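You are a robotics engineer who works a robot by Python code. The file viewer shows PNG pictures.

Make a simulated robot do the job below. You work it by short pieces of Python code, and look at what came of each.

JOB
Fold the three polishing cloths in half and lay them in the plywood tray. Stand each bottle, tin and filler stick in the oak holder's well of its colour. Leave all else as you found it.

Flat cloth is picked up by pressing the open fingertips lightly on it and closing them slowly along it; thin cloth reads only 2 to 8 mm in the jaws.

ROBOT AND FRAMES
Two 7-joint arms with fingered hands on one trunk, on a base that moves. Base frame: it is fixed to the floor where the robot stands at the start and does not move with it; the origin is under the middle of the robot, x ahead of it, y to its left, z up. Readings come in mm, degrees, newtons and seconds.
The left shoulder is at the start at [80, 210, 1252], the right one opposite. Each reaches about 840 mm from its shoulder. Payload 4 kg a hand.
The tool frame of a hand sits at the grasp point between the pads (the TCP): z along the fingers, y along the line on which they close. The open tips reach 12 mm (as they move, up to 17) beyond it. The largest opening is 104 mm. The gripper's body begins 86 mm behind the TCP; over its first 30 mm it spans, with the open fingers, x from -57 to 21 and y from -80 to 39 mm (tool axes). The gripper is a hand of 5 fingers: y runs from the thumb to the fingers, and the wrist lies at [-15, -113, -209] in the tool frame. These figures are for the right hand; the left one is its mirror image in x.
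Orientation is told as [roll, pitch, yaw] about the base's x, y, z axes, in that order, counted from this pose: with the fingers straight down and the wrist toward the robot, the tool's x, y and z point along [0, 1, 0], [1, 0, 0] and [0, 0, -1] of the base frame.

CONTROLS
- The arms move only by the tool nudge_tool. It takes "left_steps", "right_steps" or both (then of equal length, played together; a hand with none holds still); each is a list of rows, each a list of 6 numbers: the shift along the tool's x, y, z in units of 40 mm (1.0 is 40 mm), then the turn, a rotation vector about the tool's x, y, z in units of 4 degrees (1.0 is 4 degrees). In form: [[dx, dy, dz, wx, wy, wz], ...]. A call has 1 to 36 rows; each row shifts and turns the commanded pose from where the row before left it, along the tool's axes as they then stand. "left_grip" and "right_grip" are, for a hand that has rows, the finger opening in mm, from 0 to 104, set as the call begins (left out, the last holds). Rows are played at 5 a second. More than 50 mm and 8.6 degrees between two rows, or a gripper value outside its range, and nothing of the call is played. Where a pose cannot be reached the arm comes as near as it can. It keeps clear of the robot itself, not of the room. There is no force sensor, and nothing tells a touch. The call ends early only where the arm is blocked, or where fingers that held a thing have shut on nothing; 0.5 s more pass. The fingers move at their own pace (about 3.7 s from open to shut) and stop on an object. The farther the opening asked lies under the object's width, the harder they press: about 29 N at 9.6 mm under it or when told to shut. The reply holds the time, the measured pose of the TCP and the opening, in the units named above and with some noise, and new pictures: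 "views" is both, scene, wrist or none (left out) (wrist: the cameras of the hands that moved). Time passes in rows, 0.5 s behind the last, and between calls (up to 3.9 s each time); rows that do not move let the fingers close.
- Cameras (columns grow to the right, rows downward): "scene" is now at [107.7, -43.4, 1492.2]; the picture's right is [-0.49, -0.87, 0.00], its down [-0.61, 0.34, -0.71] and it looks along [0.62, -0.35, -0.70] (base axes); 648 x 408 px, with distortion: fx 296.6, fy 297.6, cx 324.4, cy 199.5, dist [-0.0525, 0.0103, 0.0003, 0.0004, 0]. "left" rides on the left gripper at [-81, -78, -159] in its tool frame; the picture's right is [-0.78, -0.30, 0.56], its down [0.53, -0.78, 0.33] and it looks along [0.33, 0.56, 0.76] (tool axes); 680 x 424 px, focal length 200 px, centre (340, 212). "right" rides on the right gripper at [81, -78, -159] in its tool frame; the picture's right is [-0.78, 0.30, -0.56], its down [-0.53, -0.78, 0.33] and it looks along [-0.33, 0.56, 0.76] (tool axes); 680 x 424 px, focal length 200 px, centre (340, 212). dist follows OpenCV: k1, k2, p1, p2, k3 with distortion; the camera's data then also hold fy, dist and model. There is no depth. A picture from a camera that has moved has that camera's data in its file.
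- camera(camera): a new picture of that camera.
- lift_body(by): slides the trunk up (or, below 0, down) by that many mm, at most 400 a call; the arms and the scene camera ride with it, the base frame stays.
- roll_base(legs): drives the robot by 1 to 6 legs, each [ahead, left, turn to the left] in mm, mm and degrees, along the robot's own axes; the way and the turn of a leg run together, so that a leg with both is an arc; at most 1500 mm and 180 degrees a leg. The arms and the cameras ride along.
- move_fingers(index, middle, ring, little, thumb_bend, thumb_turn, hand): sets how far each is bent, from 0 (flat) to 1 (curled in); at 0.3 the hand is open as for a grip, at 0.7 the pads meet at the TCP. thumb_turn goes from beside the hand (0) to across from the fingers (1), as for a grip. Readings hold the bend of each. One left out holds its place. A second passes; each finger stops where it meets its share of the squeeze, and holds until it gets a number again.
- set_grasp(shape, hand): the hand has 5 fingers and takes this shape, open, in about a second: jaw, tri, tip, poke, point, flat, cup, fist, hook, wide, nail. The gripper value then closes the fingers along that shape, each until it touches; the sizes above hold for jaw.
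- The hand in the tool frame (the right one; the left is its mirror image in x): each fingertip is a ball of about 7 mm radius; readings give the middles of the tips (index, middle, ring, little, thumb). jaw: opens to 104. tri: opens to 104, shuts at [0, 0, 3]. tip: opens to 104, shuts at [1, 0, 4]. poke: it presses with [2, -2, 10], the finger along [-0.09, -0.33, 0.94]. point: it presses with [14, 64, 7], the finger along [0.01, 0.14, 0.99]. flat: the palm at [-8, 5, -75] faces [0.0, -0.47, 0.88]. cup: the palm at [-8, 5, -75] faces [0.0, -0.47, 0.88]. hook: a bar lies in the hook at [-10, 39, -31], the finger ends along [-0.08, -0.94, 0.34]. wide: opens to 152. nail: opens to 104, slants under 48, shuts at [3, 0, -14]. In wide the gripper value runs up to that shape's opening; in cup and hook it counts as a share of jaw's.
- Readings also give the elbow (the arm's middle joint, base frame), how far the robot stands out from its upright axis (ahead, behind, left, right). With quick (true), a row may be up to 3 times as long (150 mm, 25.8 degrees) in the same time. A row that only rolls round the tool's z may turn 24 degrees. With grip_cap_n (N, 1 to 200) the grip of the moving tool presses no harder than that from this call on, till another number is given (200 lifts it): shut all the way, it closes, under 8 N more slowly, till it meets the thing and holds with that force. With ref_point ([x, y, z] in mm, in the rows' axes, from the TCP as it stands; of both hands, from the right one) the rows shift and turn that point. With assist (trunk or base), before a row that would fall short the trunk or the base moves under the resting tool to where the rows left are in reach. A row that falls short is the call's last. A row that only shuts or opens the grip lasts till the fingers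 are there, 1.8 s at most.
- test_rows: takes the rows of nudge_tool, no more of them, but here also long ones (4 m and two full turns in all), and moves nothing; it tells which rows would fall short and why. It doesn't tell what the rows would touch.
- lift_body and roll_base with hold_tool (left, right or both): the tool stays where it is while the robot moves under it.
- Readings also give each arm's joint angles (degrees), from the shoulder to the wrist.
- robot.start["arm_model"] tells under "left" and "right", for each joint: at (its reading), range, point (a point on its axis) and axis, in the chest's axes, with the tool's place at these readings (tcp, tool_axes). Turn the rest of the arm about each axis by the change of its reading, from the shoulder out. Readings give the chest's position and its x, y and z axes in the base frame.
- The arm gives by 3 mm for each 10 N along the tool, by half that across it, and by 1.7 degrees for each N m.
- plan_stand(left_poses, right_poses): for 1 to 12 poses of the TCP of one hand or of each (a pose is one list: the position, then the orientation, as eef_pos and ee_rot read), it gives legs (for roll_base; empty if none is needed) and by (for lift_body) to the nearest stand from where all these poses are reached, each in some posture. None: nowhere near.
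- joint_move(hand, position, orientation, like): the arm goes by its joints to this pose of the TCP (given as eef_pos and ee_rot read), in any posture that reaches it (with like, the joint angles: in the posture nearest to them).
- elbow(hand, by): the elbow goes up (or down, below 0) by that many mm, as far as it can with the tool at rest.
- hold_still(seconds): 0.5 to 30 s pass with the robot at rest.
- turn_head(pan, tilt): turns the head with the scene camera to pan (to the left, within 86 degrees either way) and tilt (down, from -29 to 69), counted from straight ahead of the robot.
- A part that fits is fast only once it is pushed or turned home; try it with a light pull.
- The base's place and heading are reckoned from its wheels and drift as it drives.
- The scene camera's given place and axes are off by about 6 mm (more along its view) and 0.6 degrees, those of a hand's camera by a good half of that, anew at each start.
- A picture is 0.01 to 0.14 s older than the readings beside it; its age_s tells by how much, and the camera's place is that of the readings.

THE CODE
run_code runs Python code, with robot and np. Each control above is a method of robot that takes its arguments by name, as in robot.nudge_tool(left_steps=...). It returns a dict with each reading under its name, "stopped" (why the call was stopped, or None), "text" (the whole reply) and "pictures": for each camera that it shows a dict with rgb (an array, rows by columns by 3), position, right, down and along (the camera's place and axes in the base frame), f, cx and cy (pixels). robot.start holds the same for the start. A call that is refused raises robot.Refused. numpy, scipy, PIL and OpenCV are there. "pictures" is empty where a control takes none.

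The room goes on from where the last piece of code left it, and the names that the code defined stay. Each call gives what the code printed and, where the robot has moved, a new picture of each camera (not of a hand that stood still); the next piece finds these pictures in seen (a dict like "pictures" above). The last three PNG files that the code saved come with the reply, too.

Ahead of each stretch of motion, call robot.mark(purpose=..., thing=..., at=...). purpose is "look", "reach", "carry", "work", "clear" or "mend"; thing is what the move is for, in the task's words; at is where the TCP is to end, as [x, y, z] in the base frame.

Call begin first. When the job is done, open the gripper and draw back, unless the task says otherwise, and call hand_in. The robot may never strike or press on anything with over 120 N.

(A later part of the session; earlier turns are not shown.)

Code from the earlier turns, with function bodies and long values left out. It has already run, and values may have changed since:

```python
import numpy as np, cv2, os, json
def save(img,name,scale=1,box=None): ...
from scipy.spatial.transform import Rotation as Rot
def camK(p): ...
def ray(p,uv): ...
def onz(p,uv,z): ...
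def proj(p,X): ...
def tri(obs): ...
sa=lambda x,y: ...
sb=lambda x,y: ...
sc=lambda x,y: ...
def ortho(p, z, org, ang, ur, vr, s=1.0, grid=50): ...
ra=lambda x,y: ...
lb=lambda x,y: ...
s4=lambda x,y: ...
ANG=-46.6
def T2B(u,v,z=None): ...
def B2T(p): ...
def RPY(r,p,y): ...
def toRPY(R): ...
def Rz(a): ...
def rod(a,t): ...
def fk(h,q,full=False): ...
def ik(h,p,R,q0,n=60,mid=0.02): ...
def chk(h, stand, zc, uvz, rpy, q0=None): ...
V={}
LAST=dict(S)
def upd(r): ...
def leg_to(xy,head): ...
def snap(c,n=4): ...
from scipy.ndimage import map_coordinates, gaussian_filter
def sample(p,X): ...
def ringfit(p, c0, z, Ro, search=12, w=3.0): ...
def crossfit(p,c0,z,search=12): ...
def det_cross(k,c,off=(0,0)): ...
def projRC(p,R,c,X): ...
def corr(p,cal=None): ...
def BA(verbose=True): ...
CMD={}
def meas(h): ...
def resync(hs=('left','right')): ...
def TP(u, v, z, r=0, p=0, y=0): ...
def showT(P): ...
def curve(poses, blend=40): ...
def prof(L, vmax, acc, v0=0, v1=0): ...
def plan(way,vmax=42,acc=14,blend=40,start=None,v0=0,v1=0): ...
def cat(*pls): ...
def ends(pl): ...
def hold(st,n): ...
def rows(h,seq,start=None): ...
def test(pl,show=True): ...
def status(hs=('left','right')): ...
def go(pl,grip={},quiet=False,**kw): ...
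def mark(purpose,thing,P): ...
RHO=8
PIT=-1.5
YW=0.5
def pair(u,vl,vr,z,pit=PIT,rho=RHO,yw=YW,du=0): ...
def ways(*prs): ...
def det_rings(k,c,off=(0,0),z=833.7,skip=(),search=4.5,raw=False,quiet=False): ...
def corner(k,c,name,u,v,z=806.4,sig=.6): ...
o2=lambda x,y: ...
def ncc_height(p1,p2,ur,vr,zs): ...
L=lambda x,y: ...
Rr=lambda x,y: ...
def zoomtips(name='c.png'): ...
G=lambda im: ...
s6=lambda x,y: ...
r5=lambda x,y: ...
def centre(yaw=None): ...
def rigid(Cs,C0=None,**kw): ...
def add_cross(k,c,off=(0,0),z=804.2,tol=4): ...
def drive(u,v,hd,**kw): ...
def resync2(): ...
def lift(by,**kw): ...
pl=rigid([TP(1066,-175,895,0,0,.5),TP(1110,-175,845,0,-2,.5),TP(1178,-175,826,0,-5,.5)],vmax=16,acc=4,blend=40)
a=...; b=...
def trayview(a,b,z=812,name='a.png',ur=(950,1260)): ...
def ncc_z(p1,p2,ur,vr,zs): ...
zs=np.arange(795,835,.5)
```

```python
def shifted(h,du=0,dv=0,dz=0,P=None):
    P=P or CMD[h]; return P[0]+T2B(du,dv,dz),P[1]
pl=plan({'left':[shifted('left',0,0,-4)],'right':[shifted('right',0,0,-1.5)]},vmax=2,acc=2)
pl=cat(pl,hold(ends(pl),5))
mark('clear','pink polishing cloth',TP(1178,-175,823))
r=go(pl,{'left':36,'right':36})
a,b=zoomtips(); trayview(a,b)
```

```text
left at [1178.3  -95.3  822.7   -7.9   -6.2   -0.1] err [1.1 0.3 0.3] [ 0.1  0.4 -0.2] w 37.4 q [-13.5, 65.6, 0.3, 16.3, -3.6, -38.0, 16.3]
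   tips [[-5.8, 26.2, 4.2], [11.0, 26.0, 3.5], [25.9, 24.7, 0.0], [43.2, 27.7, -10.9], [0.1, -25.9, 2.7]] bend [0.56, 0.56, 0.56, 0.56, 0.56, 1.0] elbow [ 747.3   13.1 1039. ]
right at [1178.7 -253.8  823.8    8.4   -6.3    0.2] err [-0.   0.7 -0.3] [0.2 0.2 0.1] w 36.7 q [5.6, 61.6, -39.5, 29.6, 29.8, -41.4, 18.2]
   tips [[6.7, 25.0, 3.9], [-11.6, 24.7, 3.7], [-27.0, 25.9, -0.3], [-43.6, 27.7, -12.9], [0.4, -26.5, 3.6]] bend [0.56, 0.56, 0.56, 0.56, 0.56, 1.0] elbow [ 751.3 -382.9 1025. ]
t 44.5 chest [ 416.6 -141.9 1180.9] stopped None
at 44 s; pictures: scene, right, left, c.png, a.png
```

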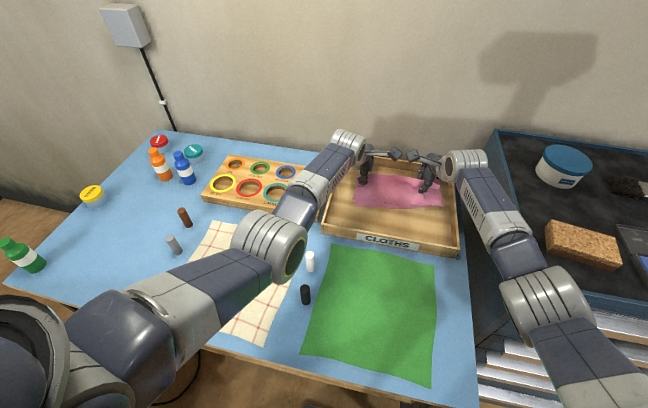

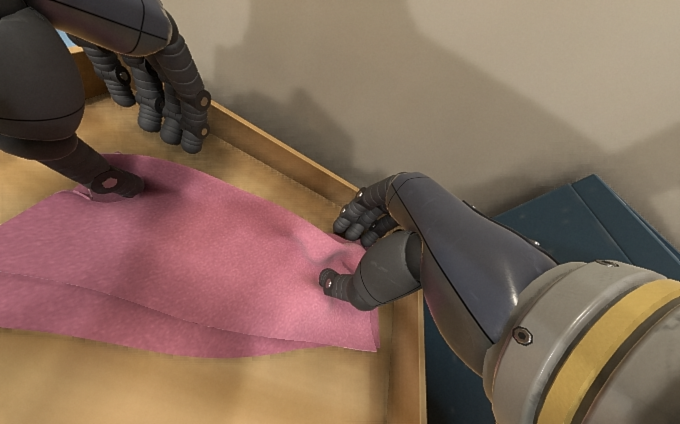

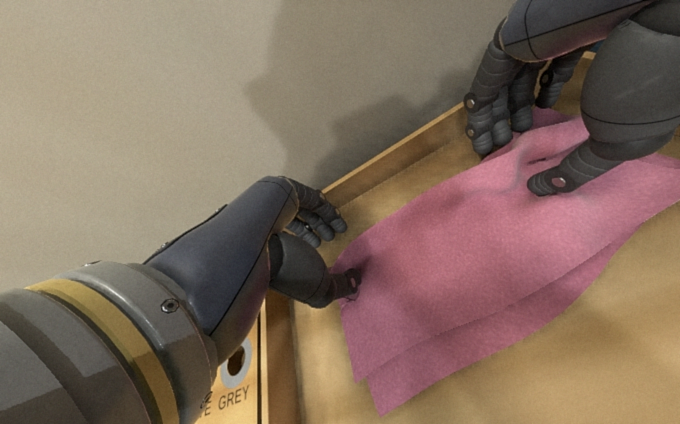

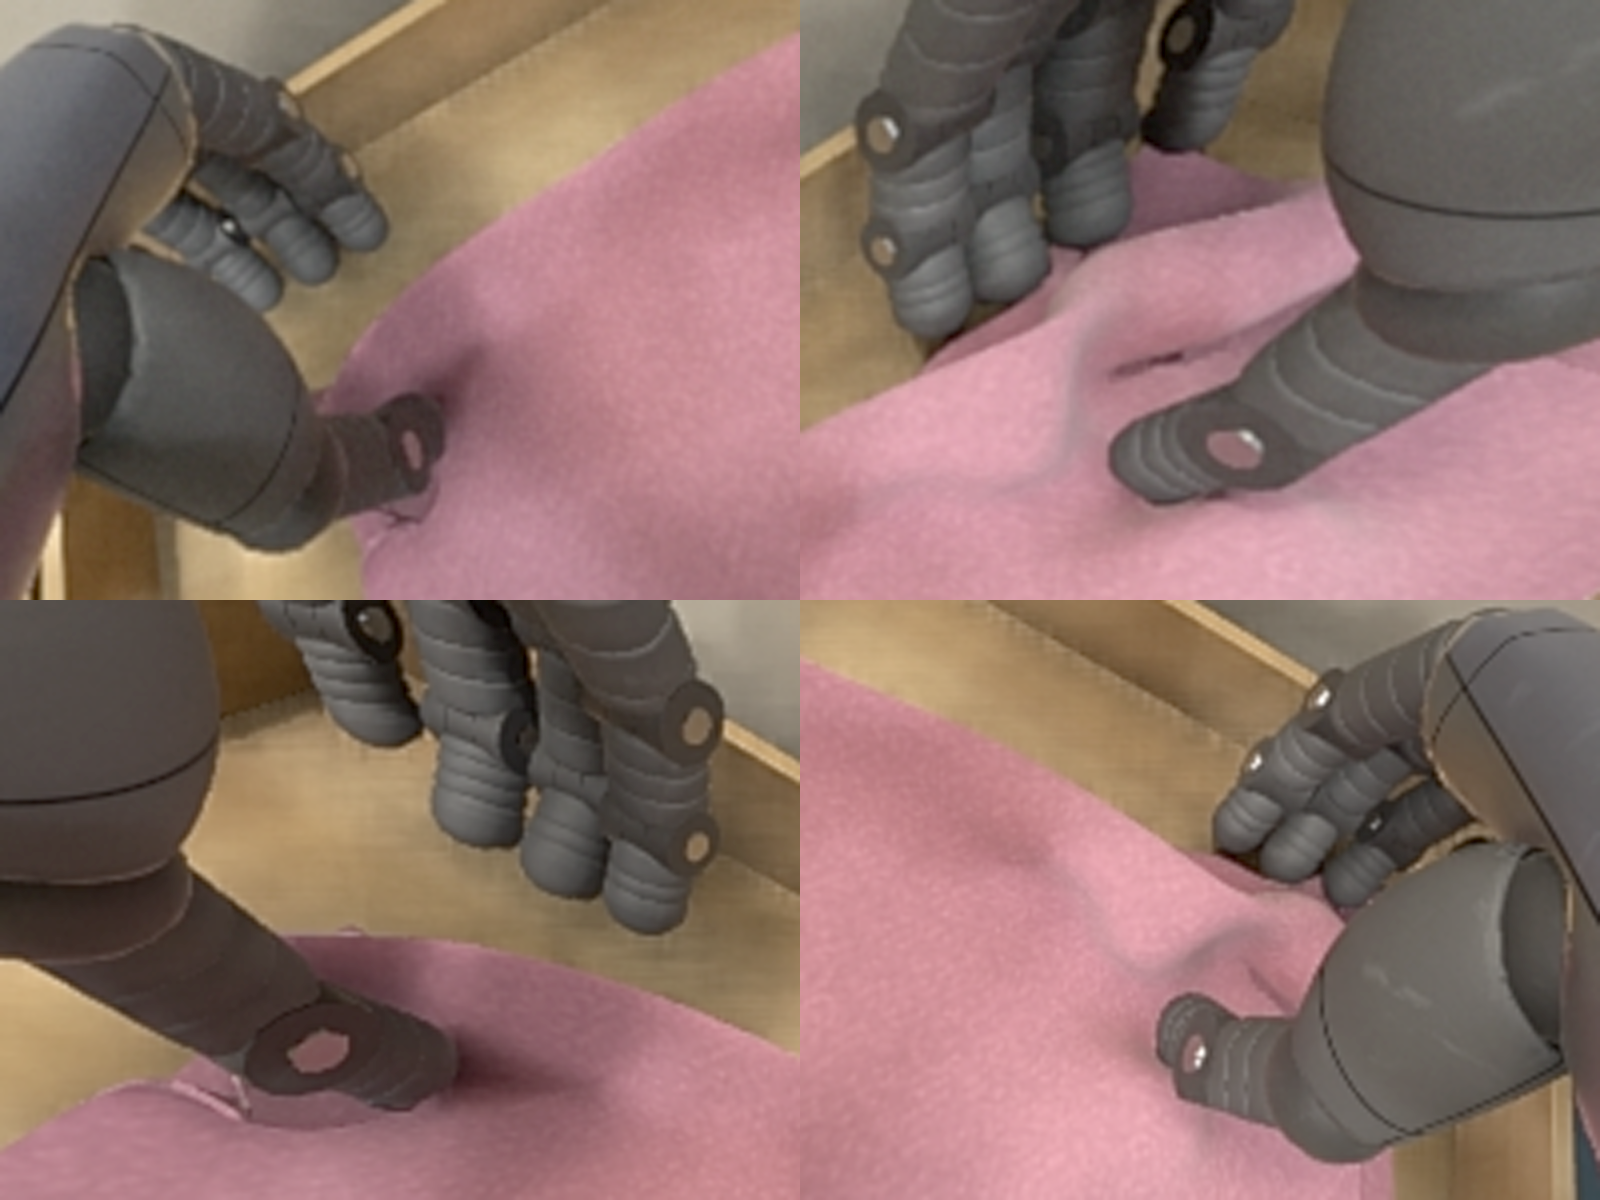

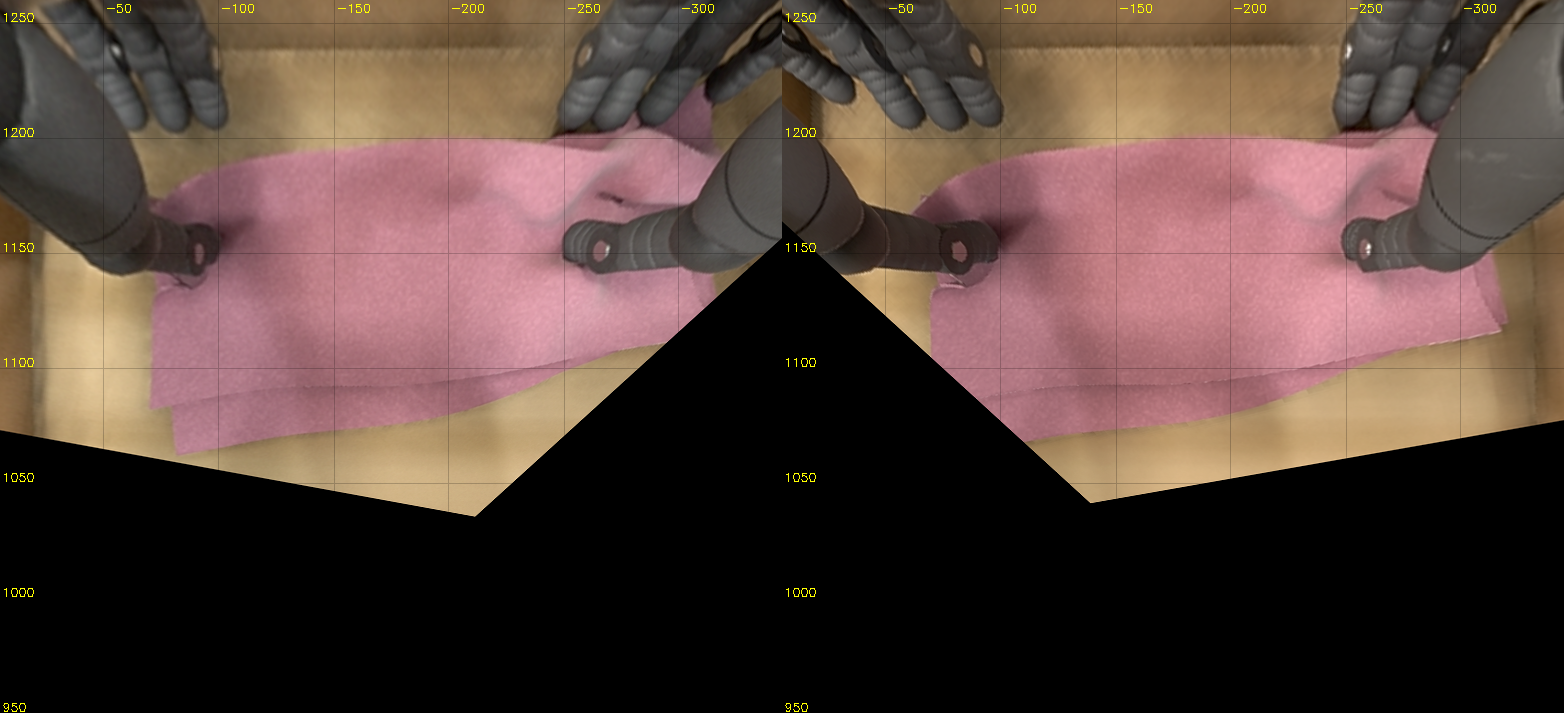

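```python
pl=plan(ways(pair(1176,-95,-255,872,pit=-6),pair(1080,-95,-255,915)),vmax=25,acc=6,blend=30)
mark('clear','pink polishing cloth',TP(1080,-175,915))
if test(pl):
    r=go(pl)
    a,b=snap('left'),snap('right'); trayview(a,b)
    save(G(snap('scene')['rgb']),'b.png',9,(320,125,480,260))
```

```text
10 rows: every row is in reach
left at [1080.2  -93.1  914.5   -8.    -1.5    0.2] err [ 0.2  1.9 -0.5] [ 0.  -0.  -0.3] w 37.1 q [-15.6, 50.8, 0.5, 63.9, -3.1, -75.4, 16.5]
   tips [[-5.8, 26.2, 4.2], [11.0, 26.0, 3.5], [25.9, 24.7, 0.0], [43.2, 27.7, -10.9], [0.1, -25.9, 2.7]] bend [0.56, 0.56, 0.56, 0.56, 0.56, 1.0] elbow [700.6  14.6 975. ]
right at [1079.7 -254.4  914.3    7.7   -1.8    0.5] err [-0.3  0.6 -0.7] [-0.3 -0.3 -0. ] w 36.7 q [18.1, 54.4, -43.1, 70.5, 25.6, -73.3, 28.3]
   tips [[6.7, 25.0, 3.9], [-11.6, 24.7, 3.7], [-27.0, 25.9, -0.3], [-43.6, 27.7, -12.9], [0.4, -26.5, 3.6]] bend [0.56, 0.56, 0.56, 0.56, 0.56, 1.0] elbow [ 717.3 -432.   994. ]
t 47.6 chest [ 416.4 -141.9 1180.2] stopped None
at 48 s; pictures: scene, right, left, a.png, b.png
```

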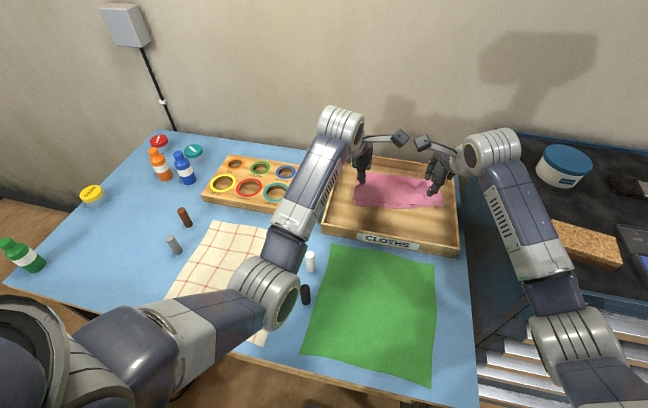

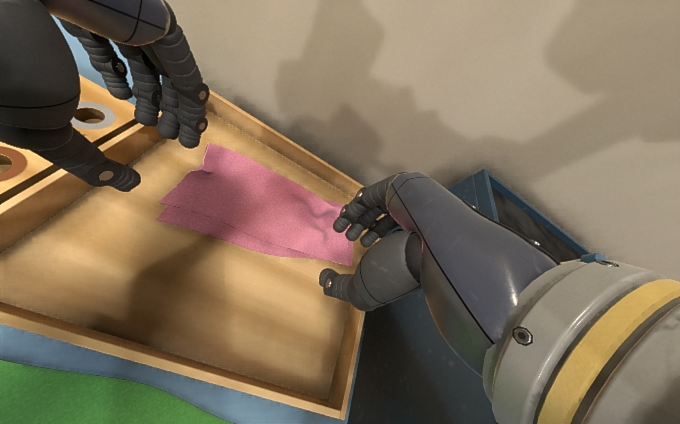

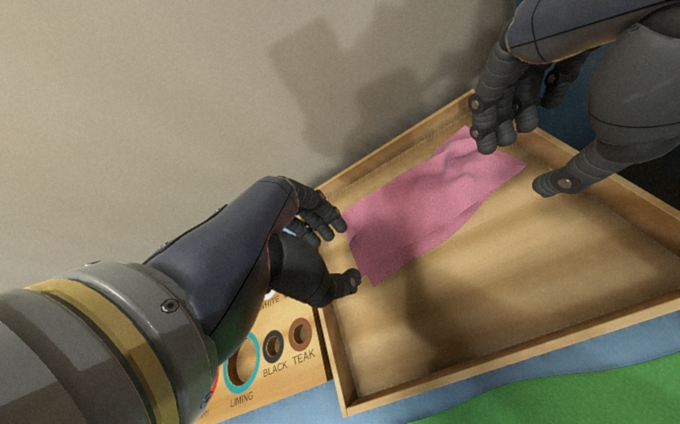

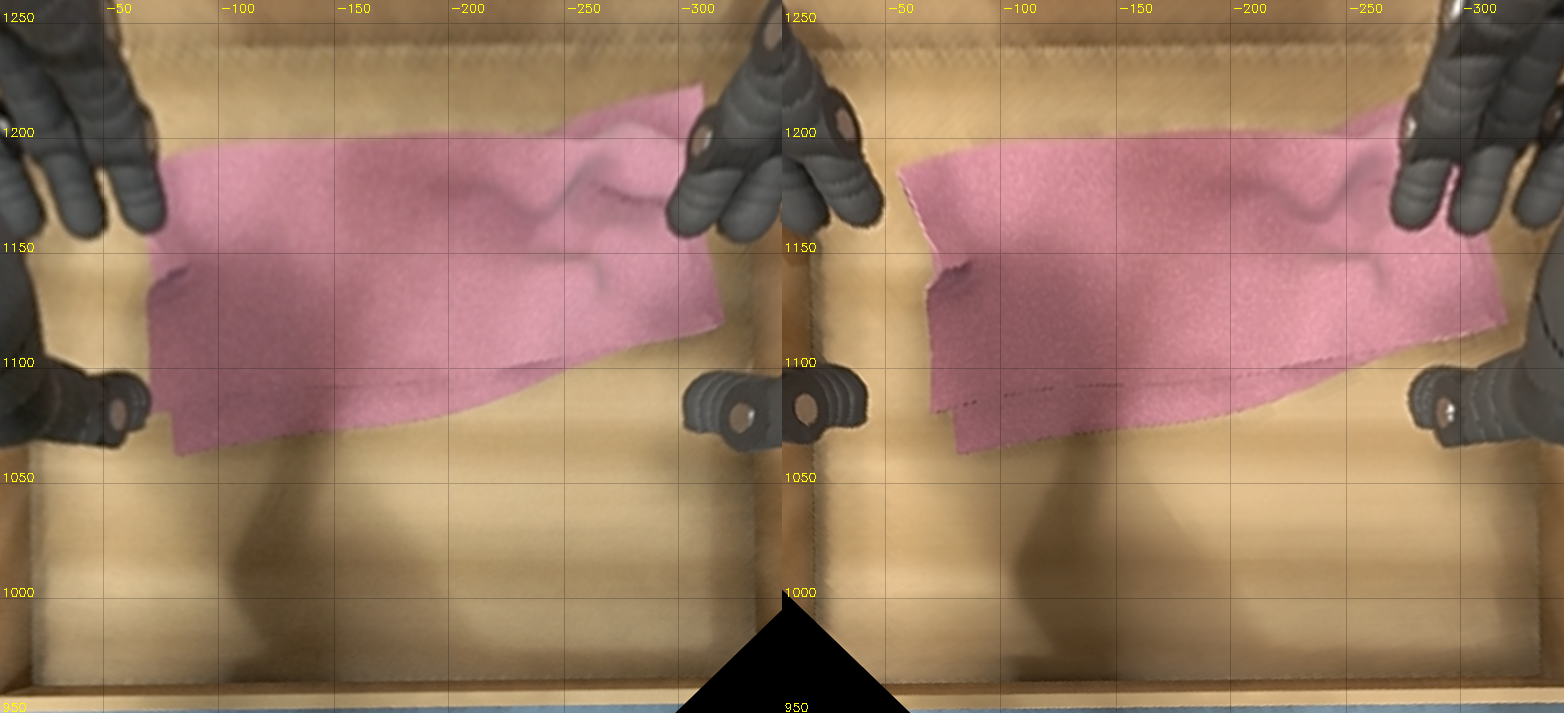

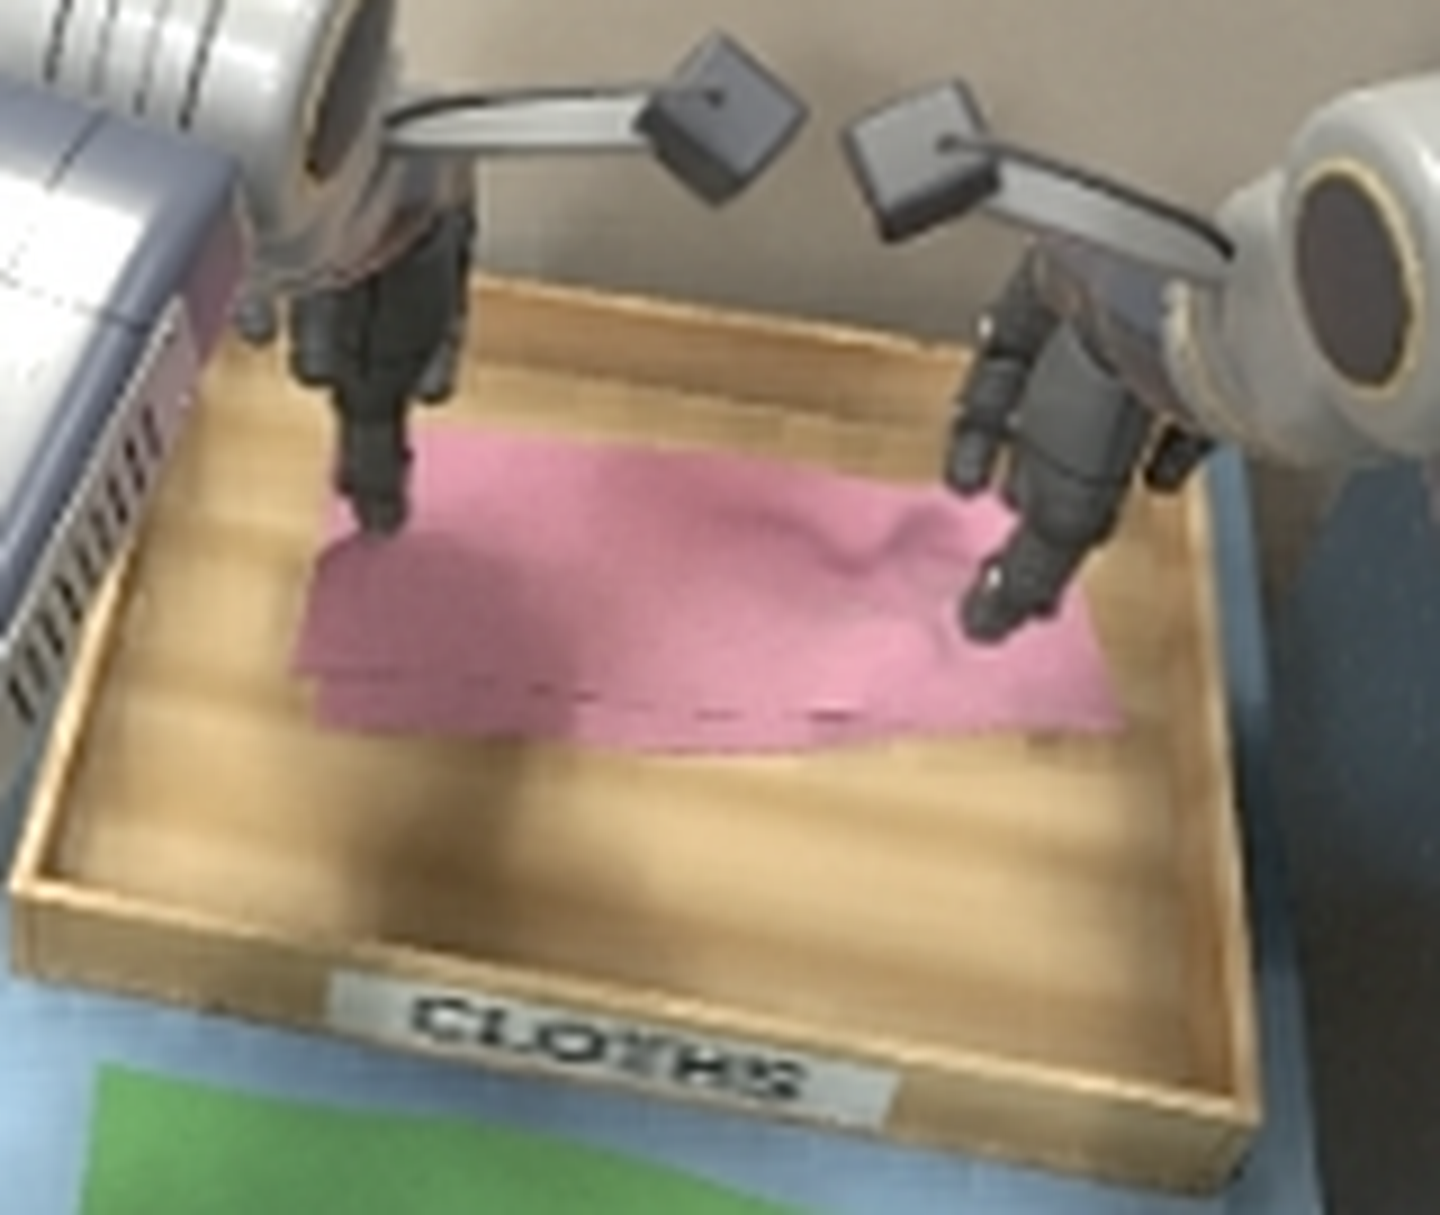

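```python
V[9]={'left':a,'right':b}
p1,p2=corr(V[4]['left']),corr(V[4]['right'])
zs=np.arange(796,840,1.)
for u in range(740,880,5):
    print(u,ncc_z(p1,p2,(u-4,u+4),(440,520),zs),end='; ')
save(G(V[4]['left']['rgb']),'a.png',6,(320,100,580,290))
save(ortho(corr(V[8]['scene']),803,(0,0),ANG,(620,1000),(-380,340),2,50),'b.png')
```

```text
740 (804.0, 0.85); 745 (805.0, 0.87); 750 (806.0, 0.88); 755 (807.0, 0.83); 760 (806.0, 0.74); 765 (805.0, 0.72); 770 (803.0, 0.82); 775 (836.0, 0.92); 780 (824.0, 0.93); 785 (813.0, 0.94); 790 (801.0, 0.91); 795 (804.0, 0.79); 800 (804.0, 0.89); 805 (817.0, 0.75); 810 (809.0, 0.8); 815 (805.0, 0.8); 820 (803.0, 0.79); 825 (802.0, 0.83); 830 (802.0, 0.81); 835 (803.0, 0.79); 840 (804.0, 0.71); 845 (808.0, 0.81); 850 (810.0, 0.76); 855 (808.0, 0.53); 860 (807.0, 0.33); 865 (804.0, 0.55); 870 (802.0, 0.68); 875 (837.0, 0.7);
at 48 s; pictures: a.png, b.png
```

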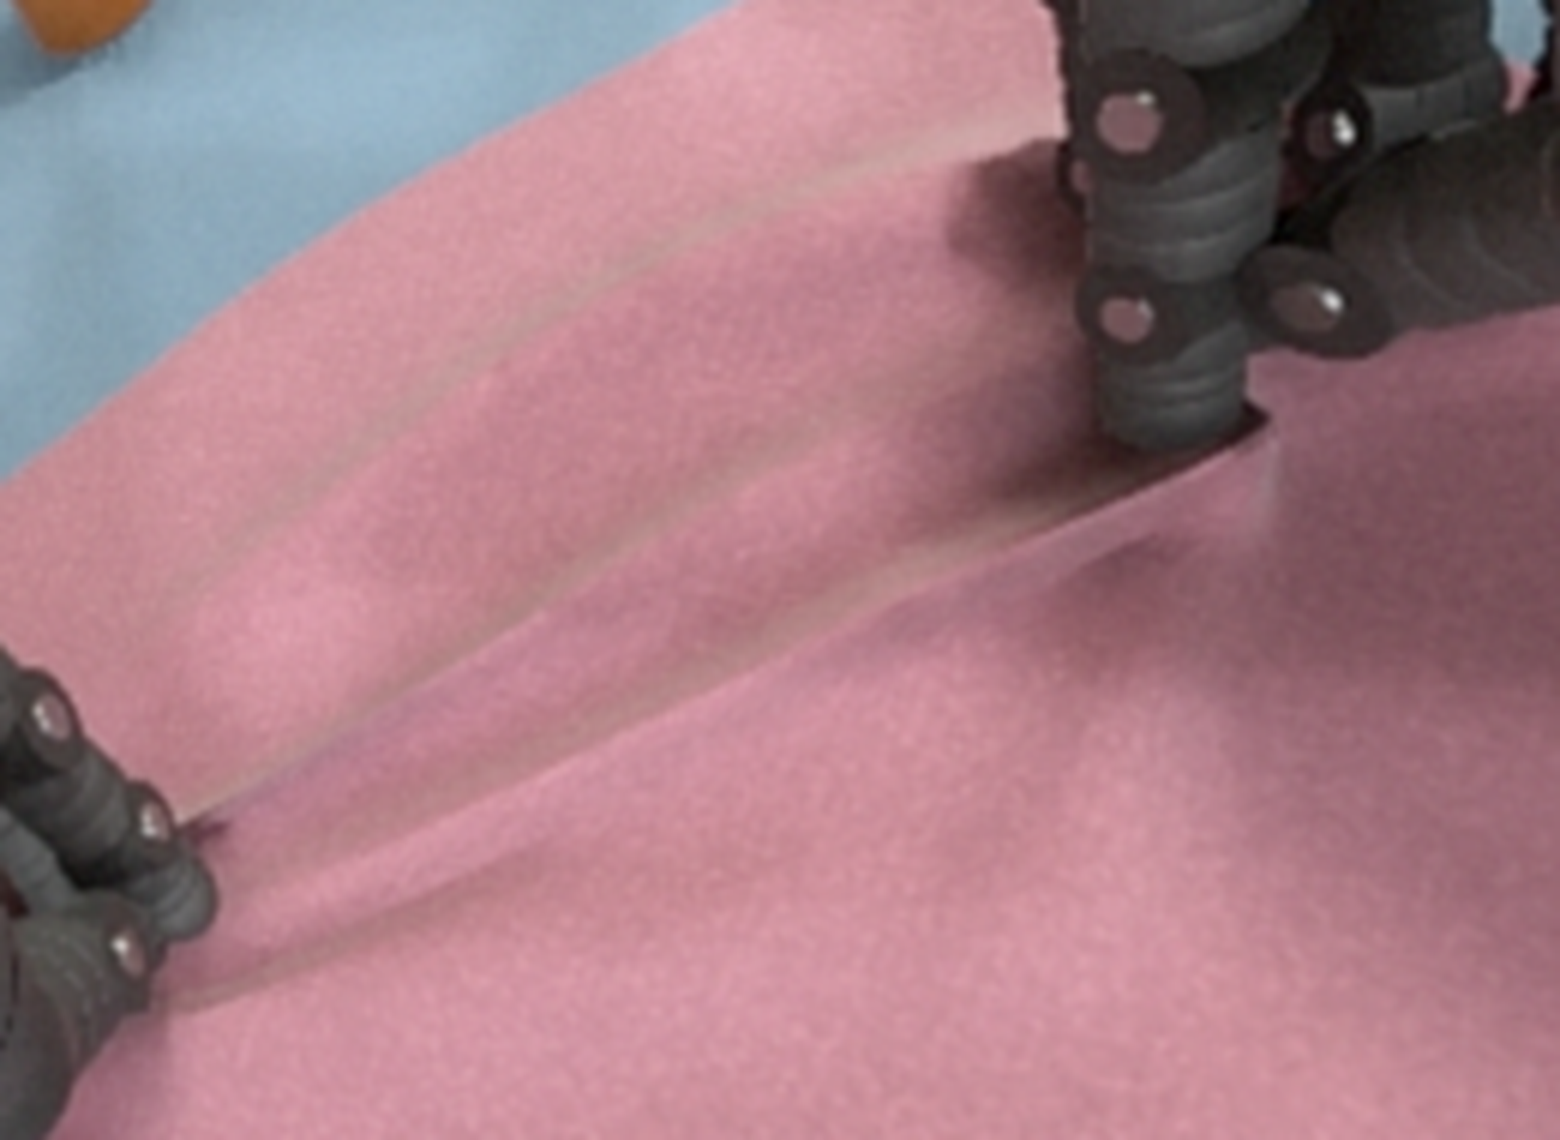

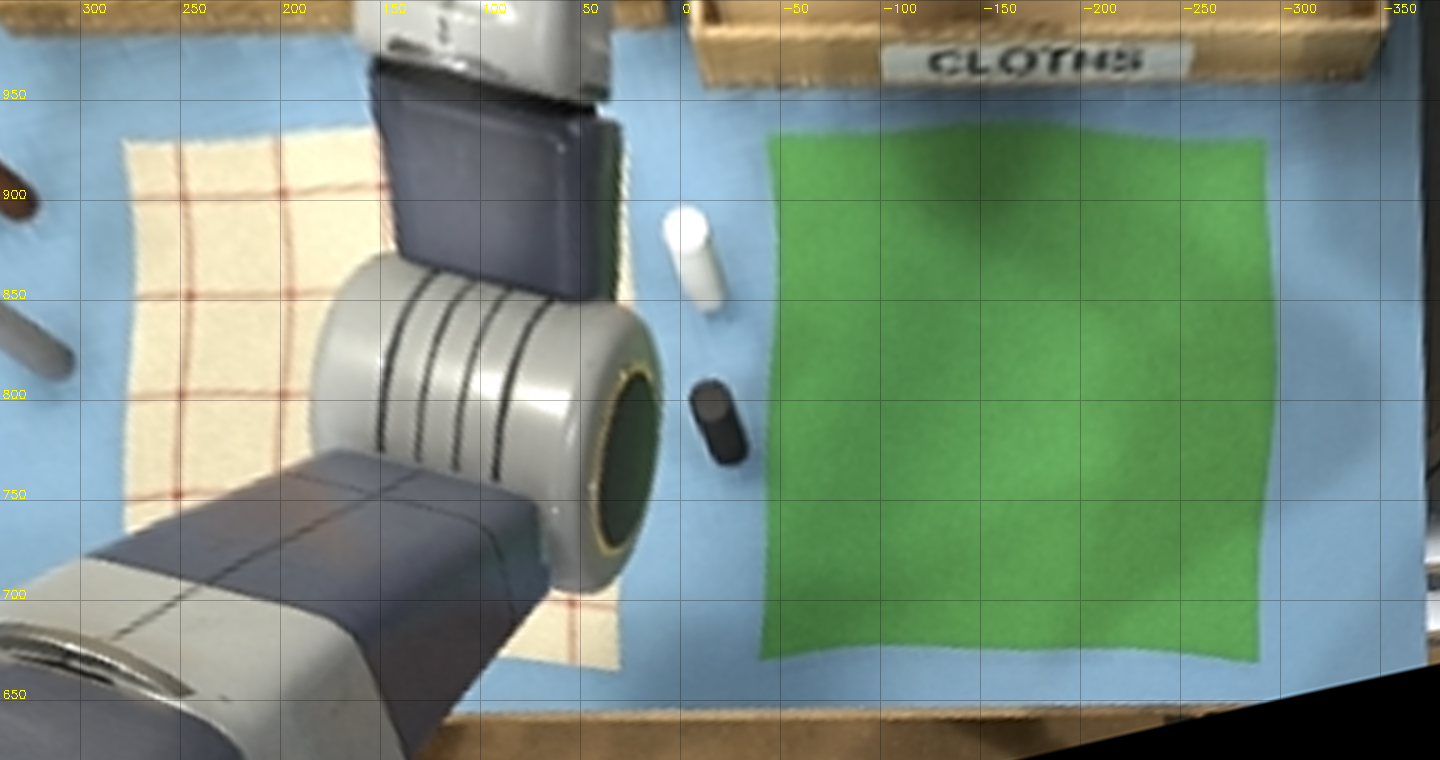

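```python
def pr2(uL,vL,uR,vR,z,pit=PIT,rho=RHO,yw=YW,dzR=0): return {'left':TP(uL,vL,z,-rho,pit,yw),'right':TP(uR,vR,z+dzR,rho,pit,yw)}
p1=plan(ways(pr2(804,-104,802,-262,905),pr2(804,-104,802,-262,835)),vmax=40,acc=10,blend=60,v1=12)
p2=plan(ways(pr2(804,-104,802,-262,812.3)),vmax=12,acc=3,v0=12,start=ends(p1))
pl=cat(p1,p2)
if test(pl):
    mark('reach','green polishing cloth',TP(803,-183,813))
    r=go(pl,{'left':80,'right':80})
    a,b=snap('left'),snap('right')
    print(ncc_z(corr(a),corr(b),(740,860),(-225,-140),np.arange(795,812,.5)))
    trayview(a,b,803,ur=(650,960))
```

```text
15 rows: every row is in reach
left at [ 804.2 -101.8  812.8   -8.1   -1.4    0.2] err [0.2 2.2 0.5] [-0.1  0.1 -0.3] w 80.2 q [-27.0, -2.9, -7.0, 115.4, -14.9, -75.9, 34.4]
   tips [[-5.4, 46.7, 4.9], [11.4, 47.3, 3.7], [26.1, 49.1, 0.2], [42.1, 48.4, -15.1], [-0.6, -49.1, 3.2]] bend [0.39, 0.39, 0.39, 0.4, 0.39, 0.99] elbow [457.3  87.8 882. ]
right at [ 800.5 -262.2  812.9    7.8   -1.8    0.8] err [-1.5 -0.2  0.6] [-0.2 -0.3  0.3] w 79.9 q [49.1, -21.8, -48.4, 122.9, -5.1, -69.6, -5.5]
   tips [[6.2, 46.8, 4.4], [-11.2, 46.5, 4.2], [-27.1, 47.9, -0.7], [-42.7, 49.3, -15.8], [-0.4, -47.1, 2.9]] bend [0.4, 0.39, 0.4, 0.39, 0.39, 0.99] elbow [ 402.9 -268.2  907. ]
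t 51.1 chest [ 413.5 -141.3 1180.8] stopped None
(804.5, 0.82)
at 51 s; pictures: scene, right, left, a.png
```

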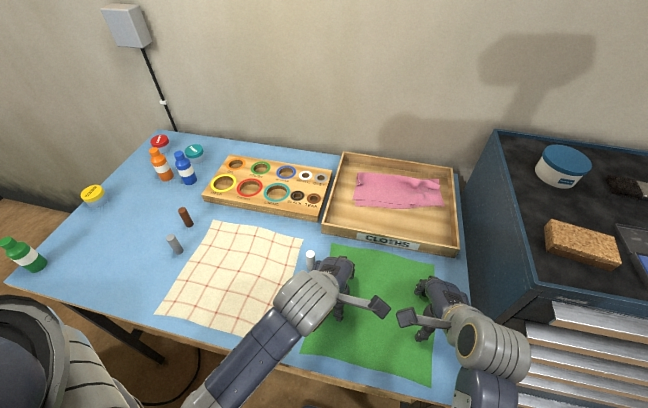

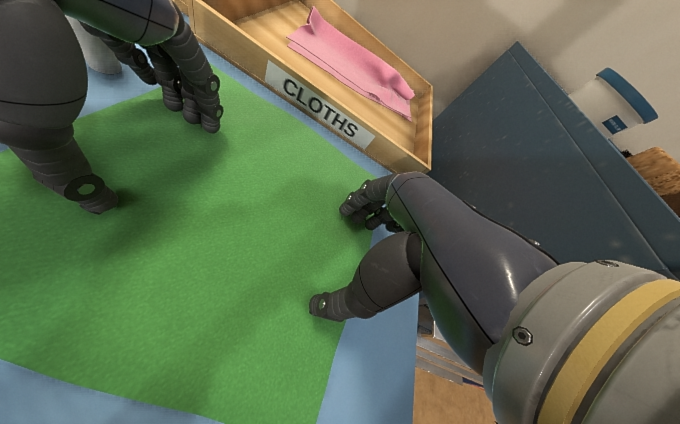

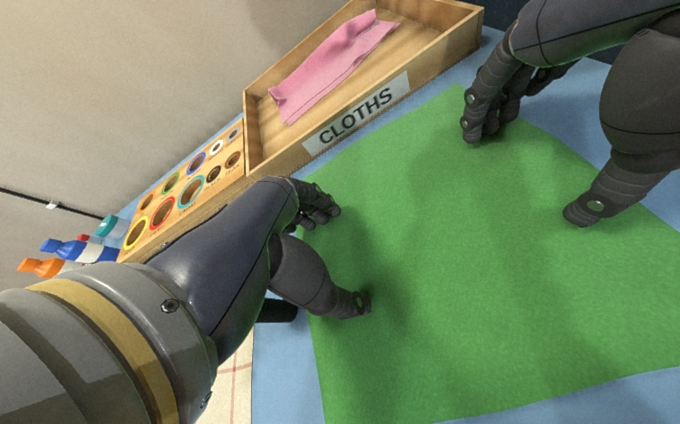

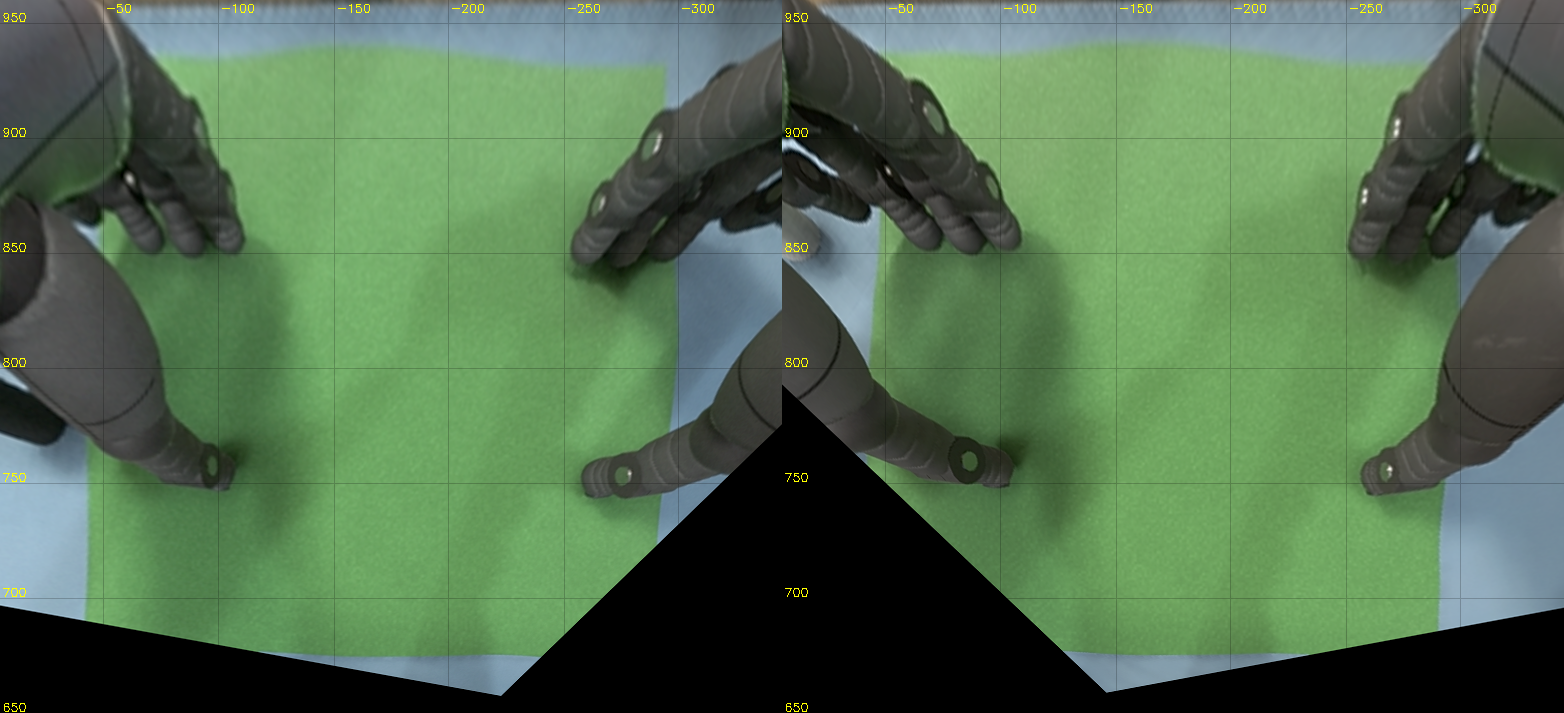

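```python
def lin(tgt,n,start=None):
    start=start or CMD; out={}
    for h,(q,Q) in tgt.items():
        p,R=start[h]; w=Rot.from_matrix(Q@R.T).as_rotvec()
        out[h]=[(p+(q-p)*t,Rot.from_rotvec(w*t).as_matrix()@R) for t in np.arange(1,n+1)/n]
    return out
p1=lin(pr2(804,-104,803,-262,811.5,pit=-1.8),2); p2=lin(pr2(804,-104,803,-262,811.3,pit=-3.3),7,ends(p1))
mark('work','green polishing cloth',TP(803,-183,812))
r=go(cat(p1,p2),{'left':28,'right':28})
a,b=zoomtips(); trayview(a,b,803,ur=(650,960))
for u in range(770,850,6): print(u,ncc_z(corr(a),corr(b),(u-4,u+4),(-220,-145),np.arange(796,845,1.)),end='; ')
```

```text
left at [ 805.4 -101.4  812.9   -8.2   -3.5    0.5] err [1.4 2.6 1.6] [-0.2 -0.2 -0. ] w 7.8 q [-27.3, -4.6, -7.4, 115.7, -16.8, -73.0, 35.7]
   tips [[-5.5, 2.7, 3.0], [10.7, 7.2, 2.7], [28.0, 11.1, 0.3], [42.6, 4.3, -13.1], [-0.9, -10.8, 2.0]] bend [0.71, 0.7, 0.67, 0.72, 0.64, 1.0] elbow [450.2  91.8 884. ]
right at [ 802.4 -262.3  812.4    7.7   -3.3    0.7] err [-0.6 -0.3  1.1] [-0.3 -0.   0.2] w 15.3 q [52.7, -25.4, -49.5, 122.9, -5.4, -66.4, -9.7]
   tips [[6.0, 6.2, 2.1], [-10.9, 13.9, 2.7], [-27.9, 8.4, -0.4], [-42.7, 9.2, -11.9], [1.1, -13.8, 0.5]] bend [0.71, 0.65, 0.69, 0.7, 0.63, 1.0] elbow [ 397.4 -249.2  916. ]
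t 53.4 chest [ 413.7 -141.5 1181.4] stopped None
770 (804.0, 0.84); 776 (804.0, 0.81); 782 (841.0, 0.96); 788 (832.0, 0.98); 794 (825.0, 0.97); 800 (826.0, 0.89); 806 (815.0, 0.71); 812 (813.0, 0.68); 818 (810.0, 0.76); 824 (806.0, 0.81); 830 (804.0, 0.71); 836 (804.0, 0.71); 842 (804.0, 0.67); 848 (804.0, 0.74);
at 54 s; pictures: scene, right, left, c.png, a.png
```

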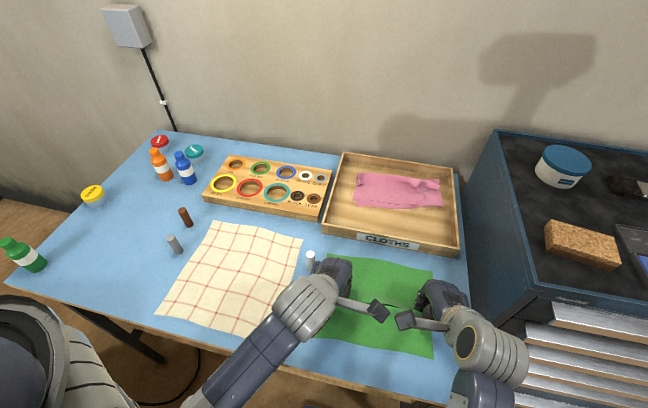

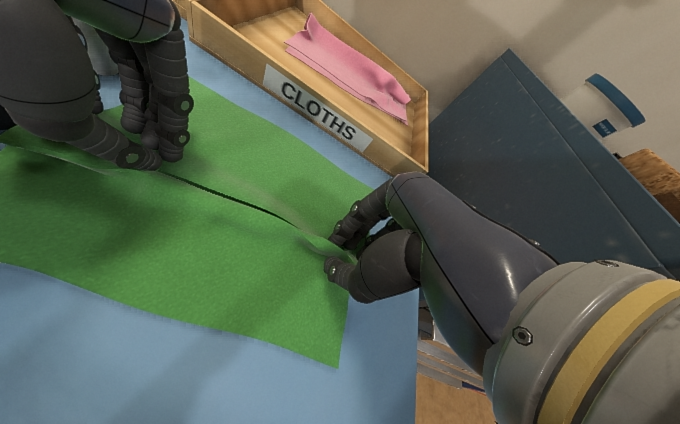

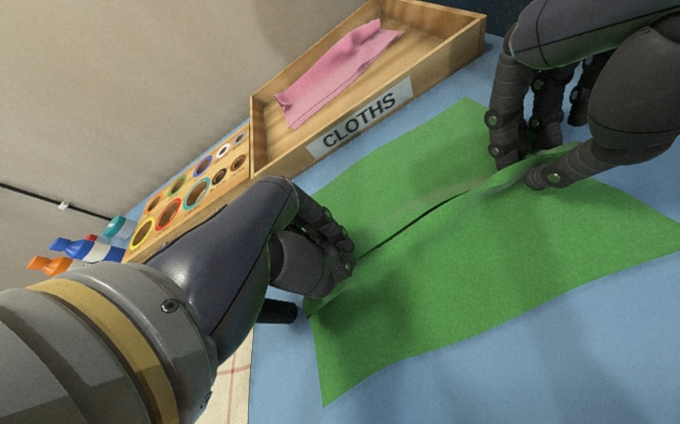

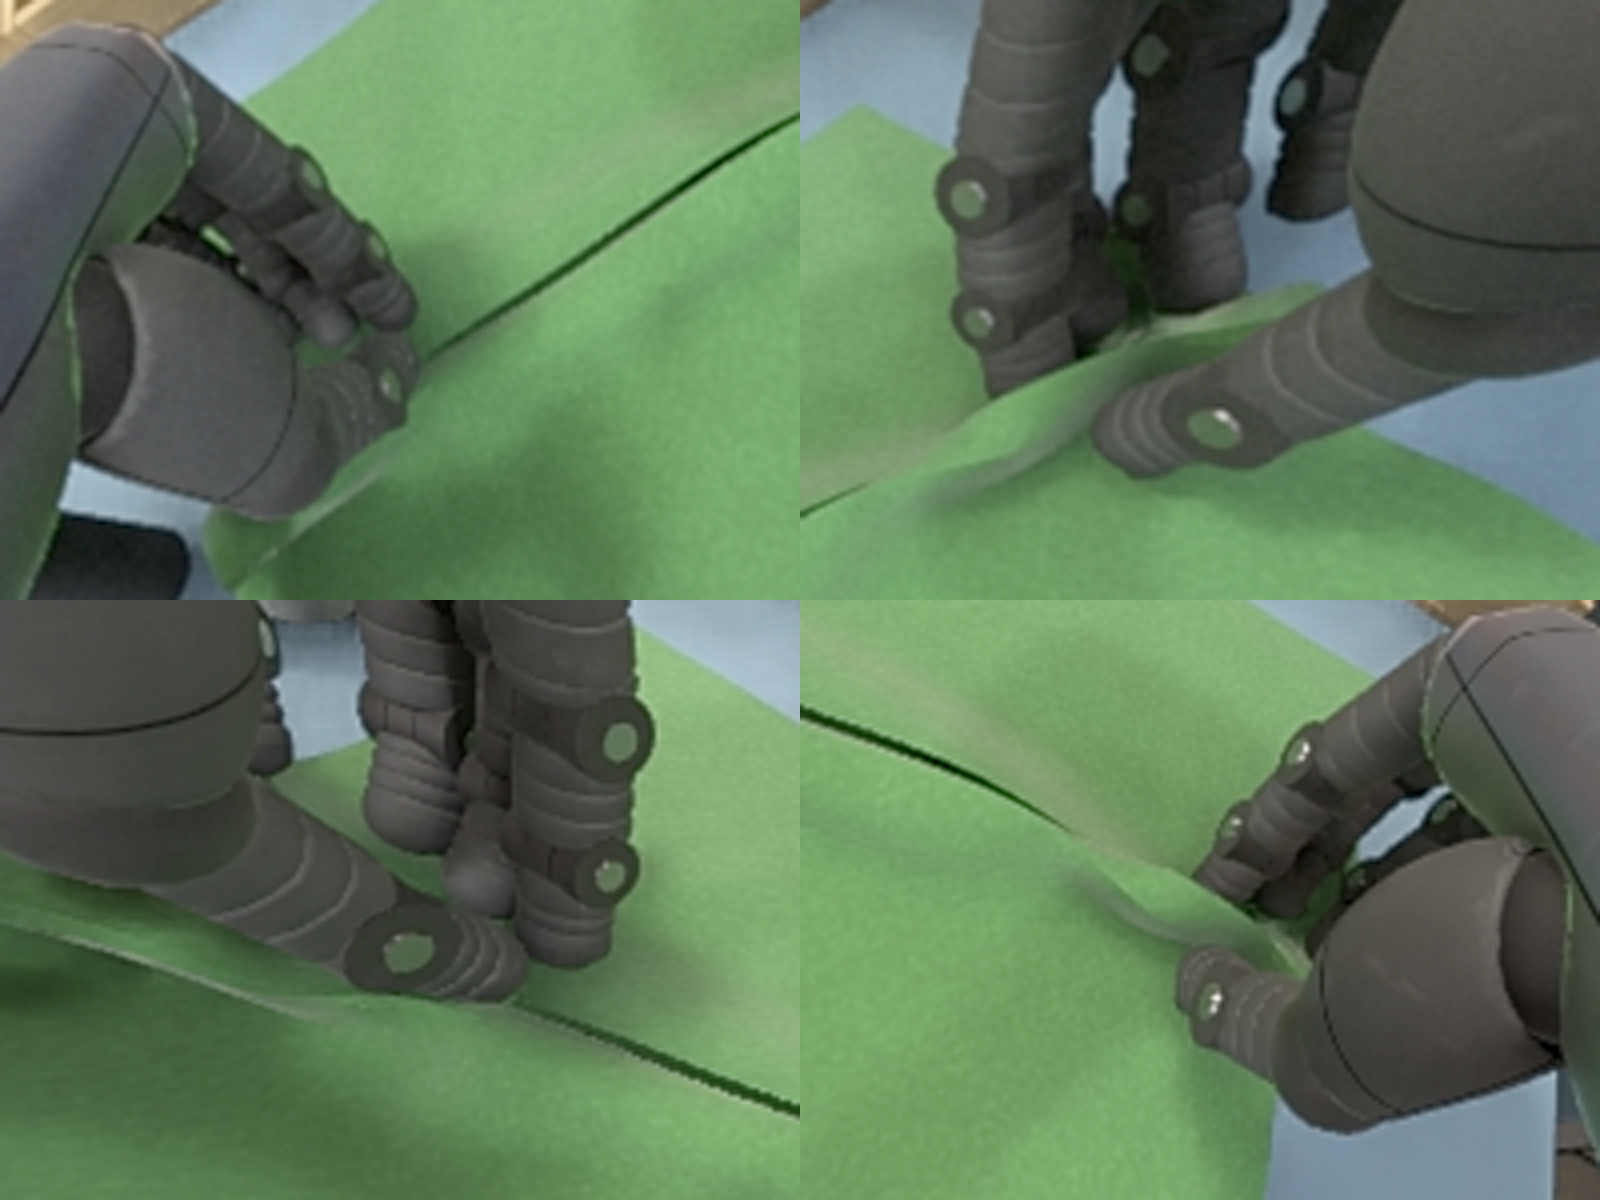

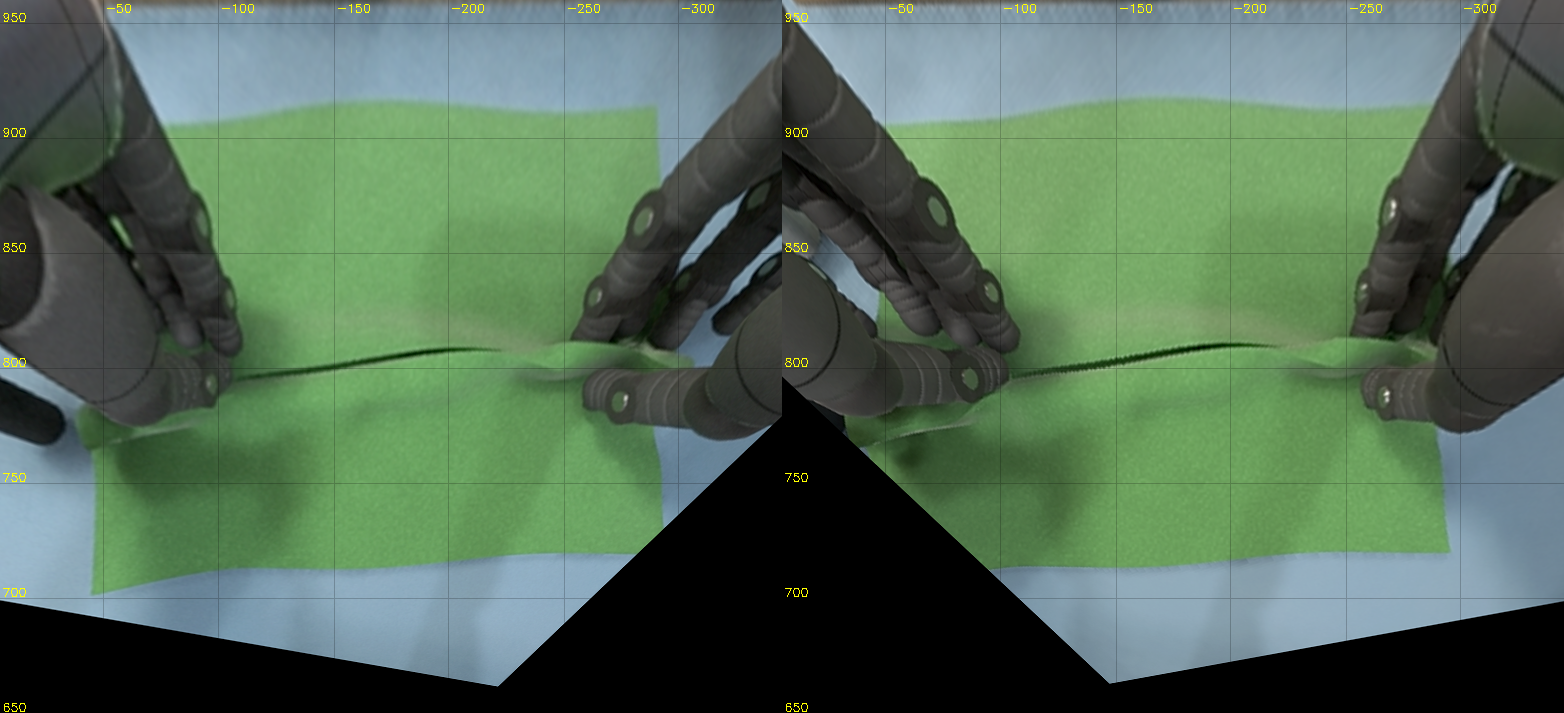

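```python
p1=plan({'left':[TP(800,-104,848,-RHO,-2,YW)]},vmax=14,acc=7)
p1=cat(p1,hold(ends(p1),2)); p1['right']=[CMD['right']]*len(p1['left'])
mark('mend','green polishing cloth',TP(792,-104,813))
r=go(p1,{'left':48,'right':1})
a,b=zoomtips(); trayview(a,b,803,ur=(650,960))
```

```text
left at [ 800.6 -101.7  847.2   -7.9   -2.     0.6] err [ 0.6  2.3 -0.8] [0.1 0.  0.1] w 47.6 q [-27.5, 0.1, -7.9, 119.9, -15.8, -83.2, 34.1]
   tips [[-6.0, 31.3, 4.8], [11.2, 30.7, 4.6], [28.6, 31.5, 0.6], [41.7, 33.1, -11.5], [-0.4, -32.3, 3.1]] bend [0.51, 0.52, 0.52, 0.52, 0.51, 1.0] elbow [471.7  81.1 881. ]
right at [ 802.6 -262.1  813.8    7.9   -3.7    0.5] err [-0.4 -0.1  2.5] [-0.1 -0.4 -0. ] w 0.0 q [52.6, -25.6, -49.2, 123.1, -5.1, -66.0, -9.8]
   tips [[6.1, 3.0, 3.6], [-12.1, 4.6, 2.0], [-27.2, -0.5, -2.1], [-42.9, 2.4, -11.8], [-0.6, -9.9, 1.9]] bend [0.69, 0.71, 0.73, 0.72, 0.67, 1.0] elbow [ 396.7 -248.5  917. ]
t 56.2 chest [ 413.3 -141.3 1181.4] stopped None
at 56 s; pictures: scene, right, left, c.png, a.png
```

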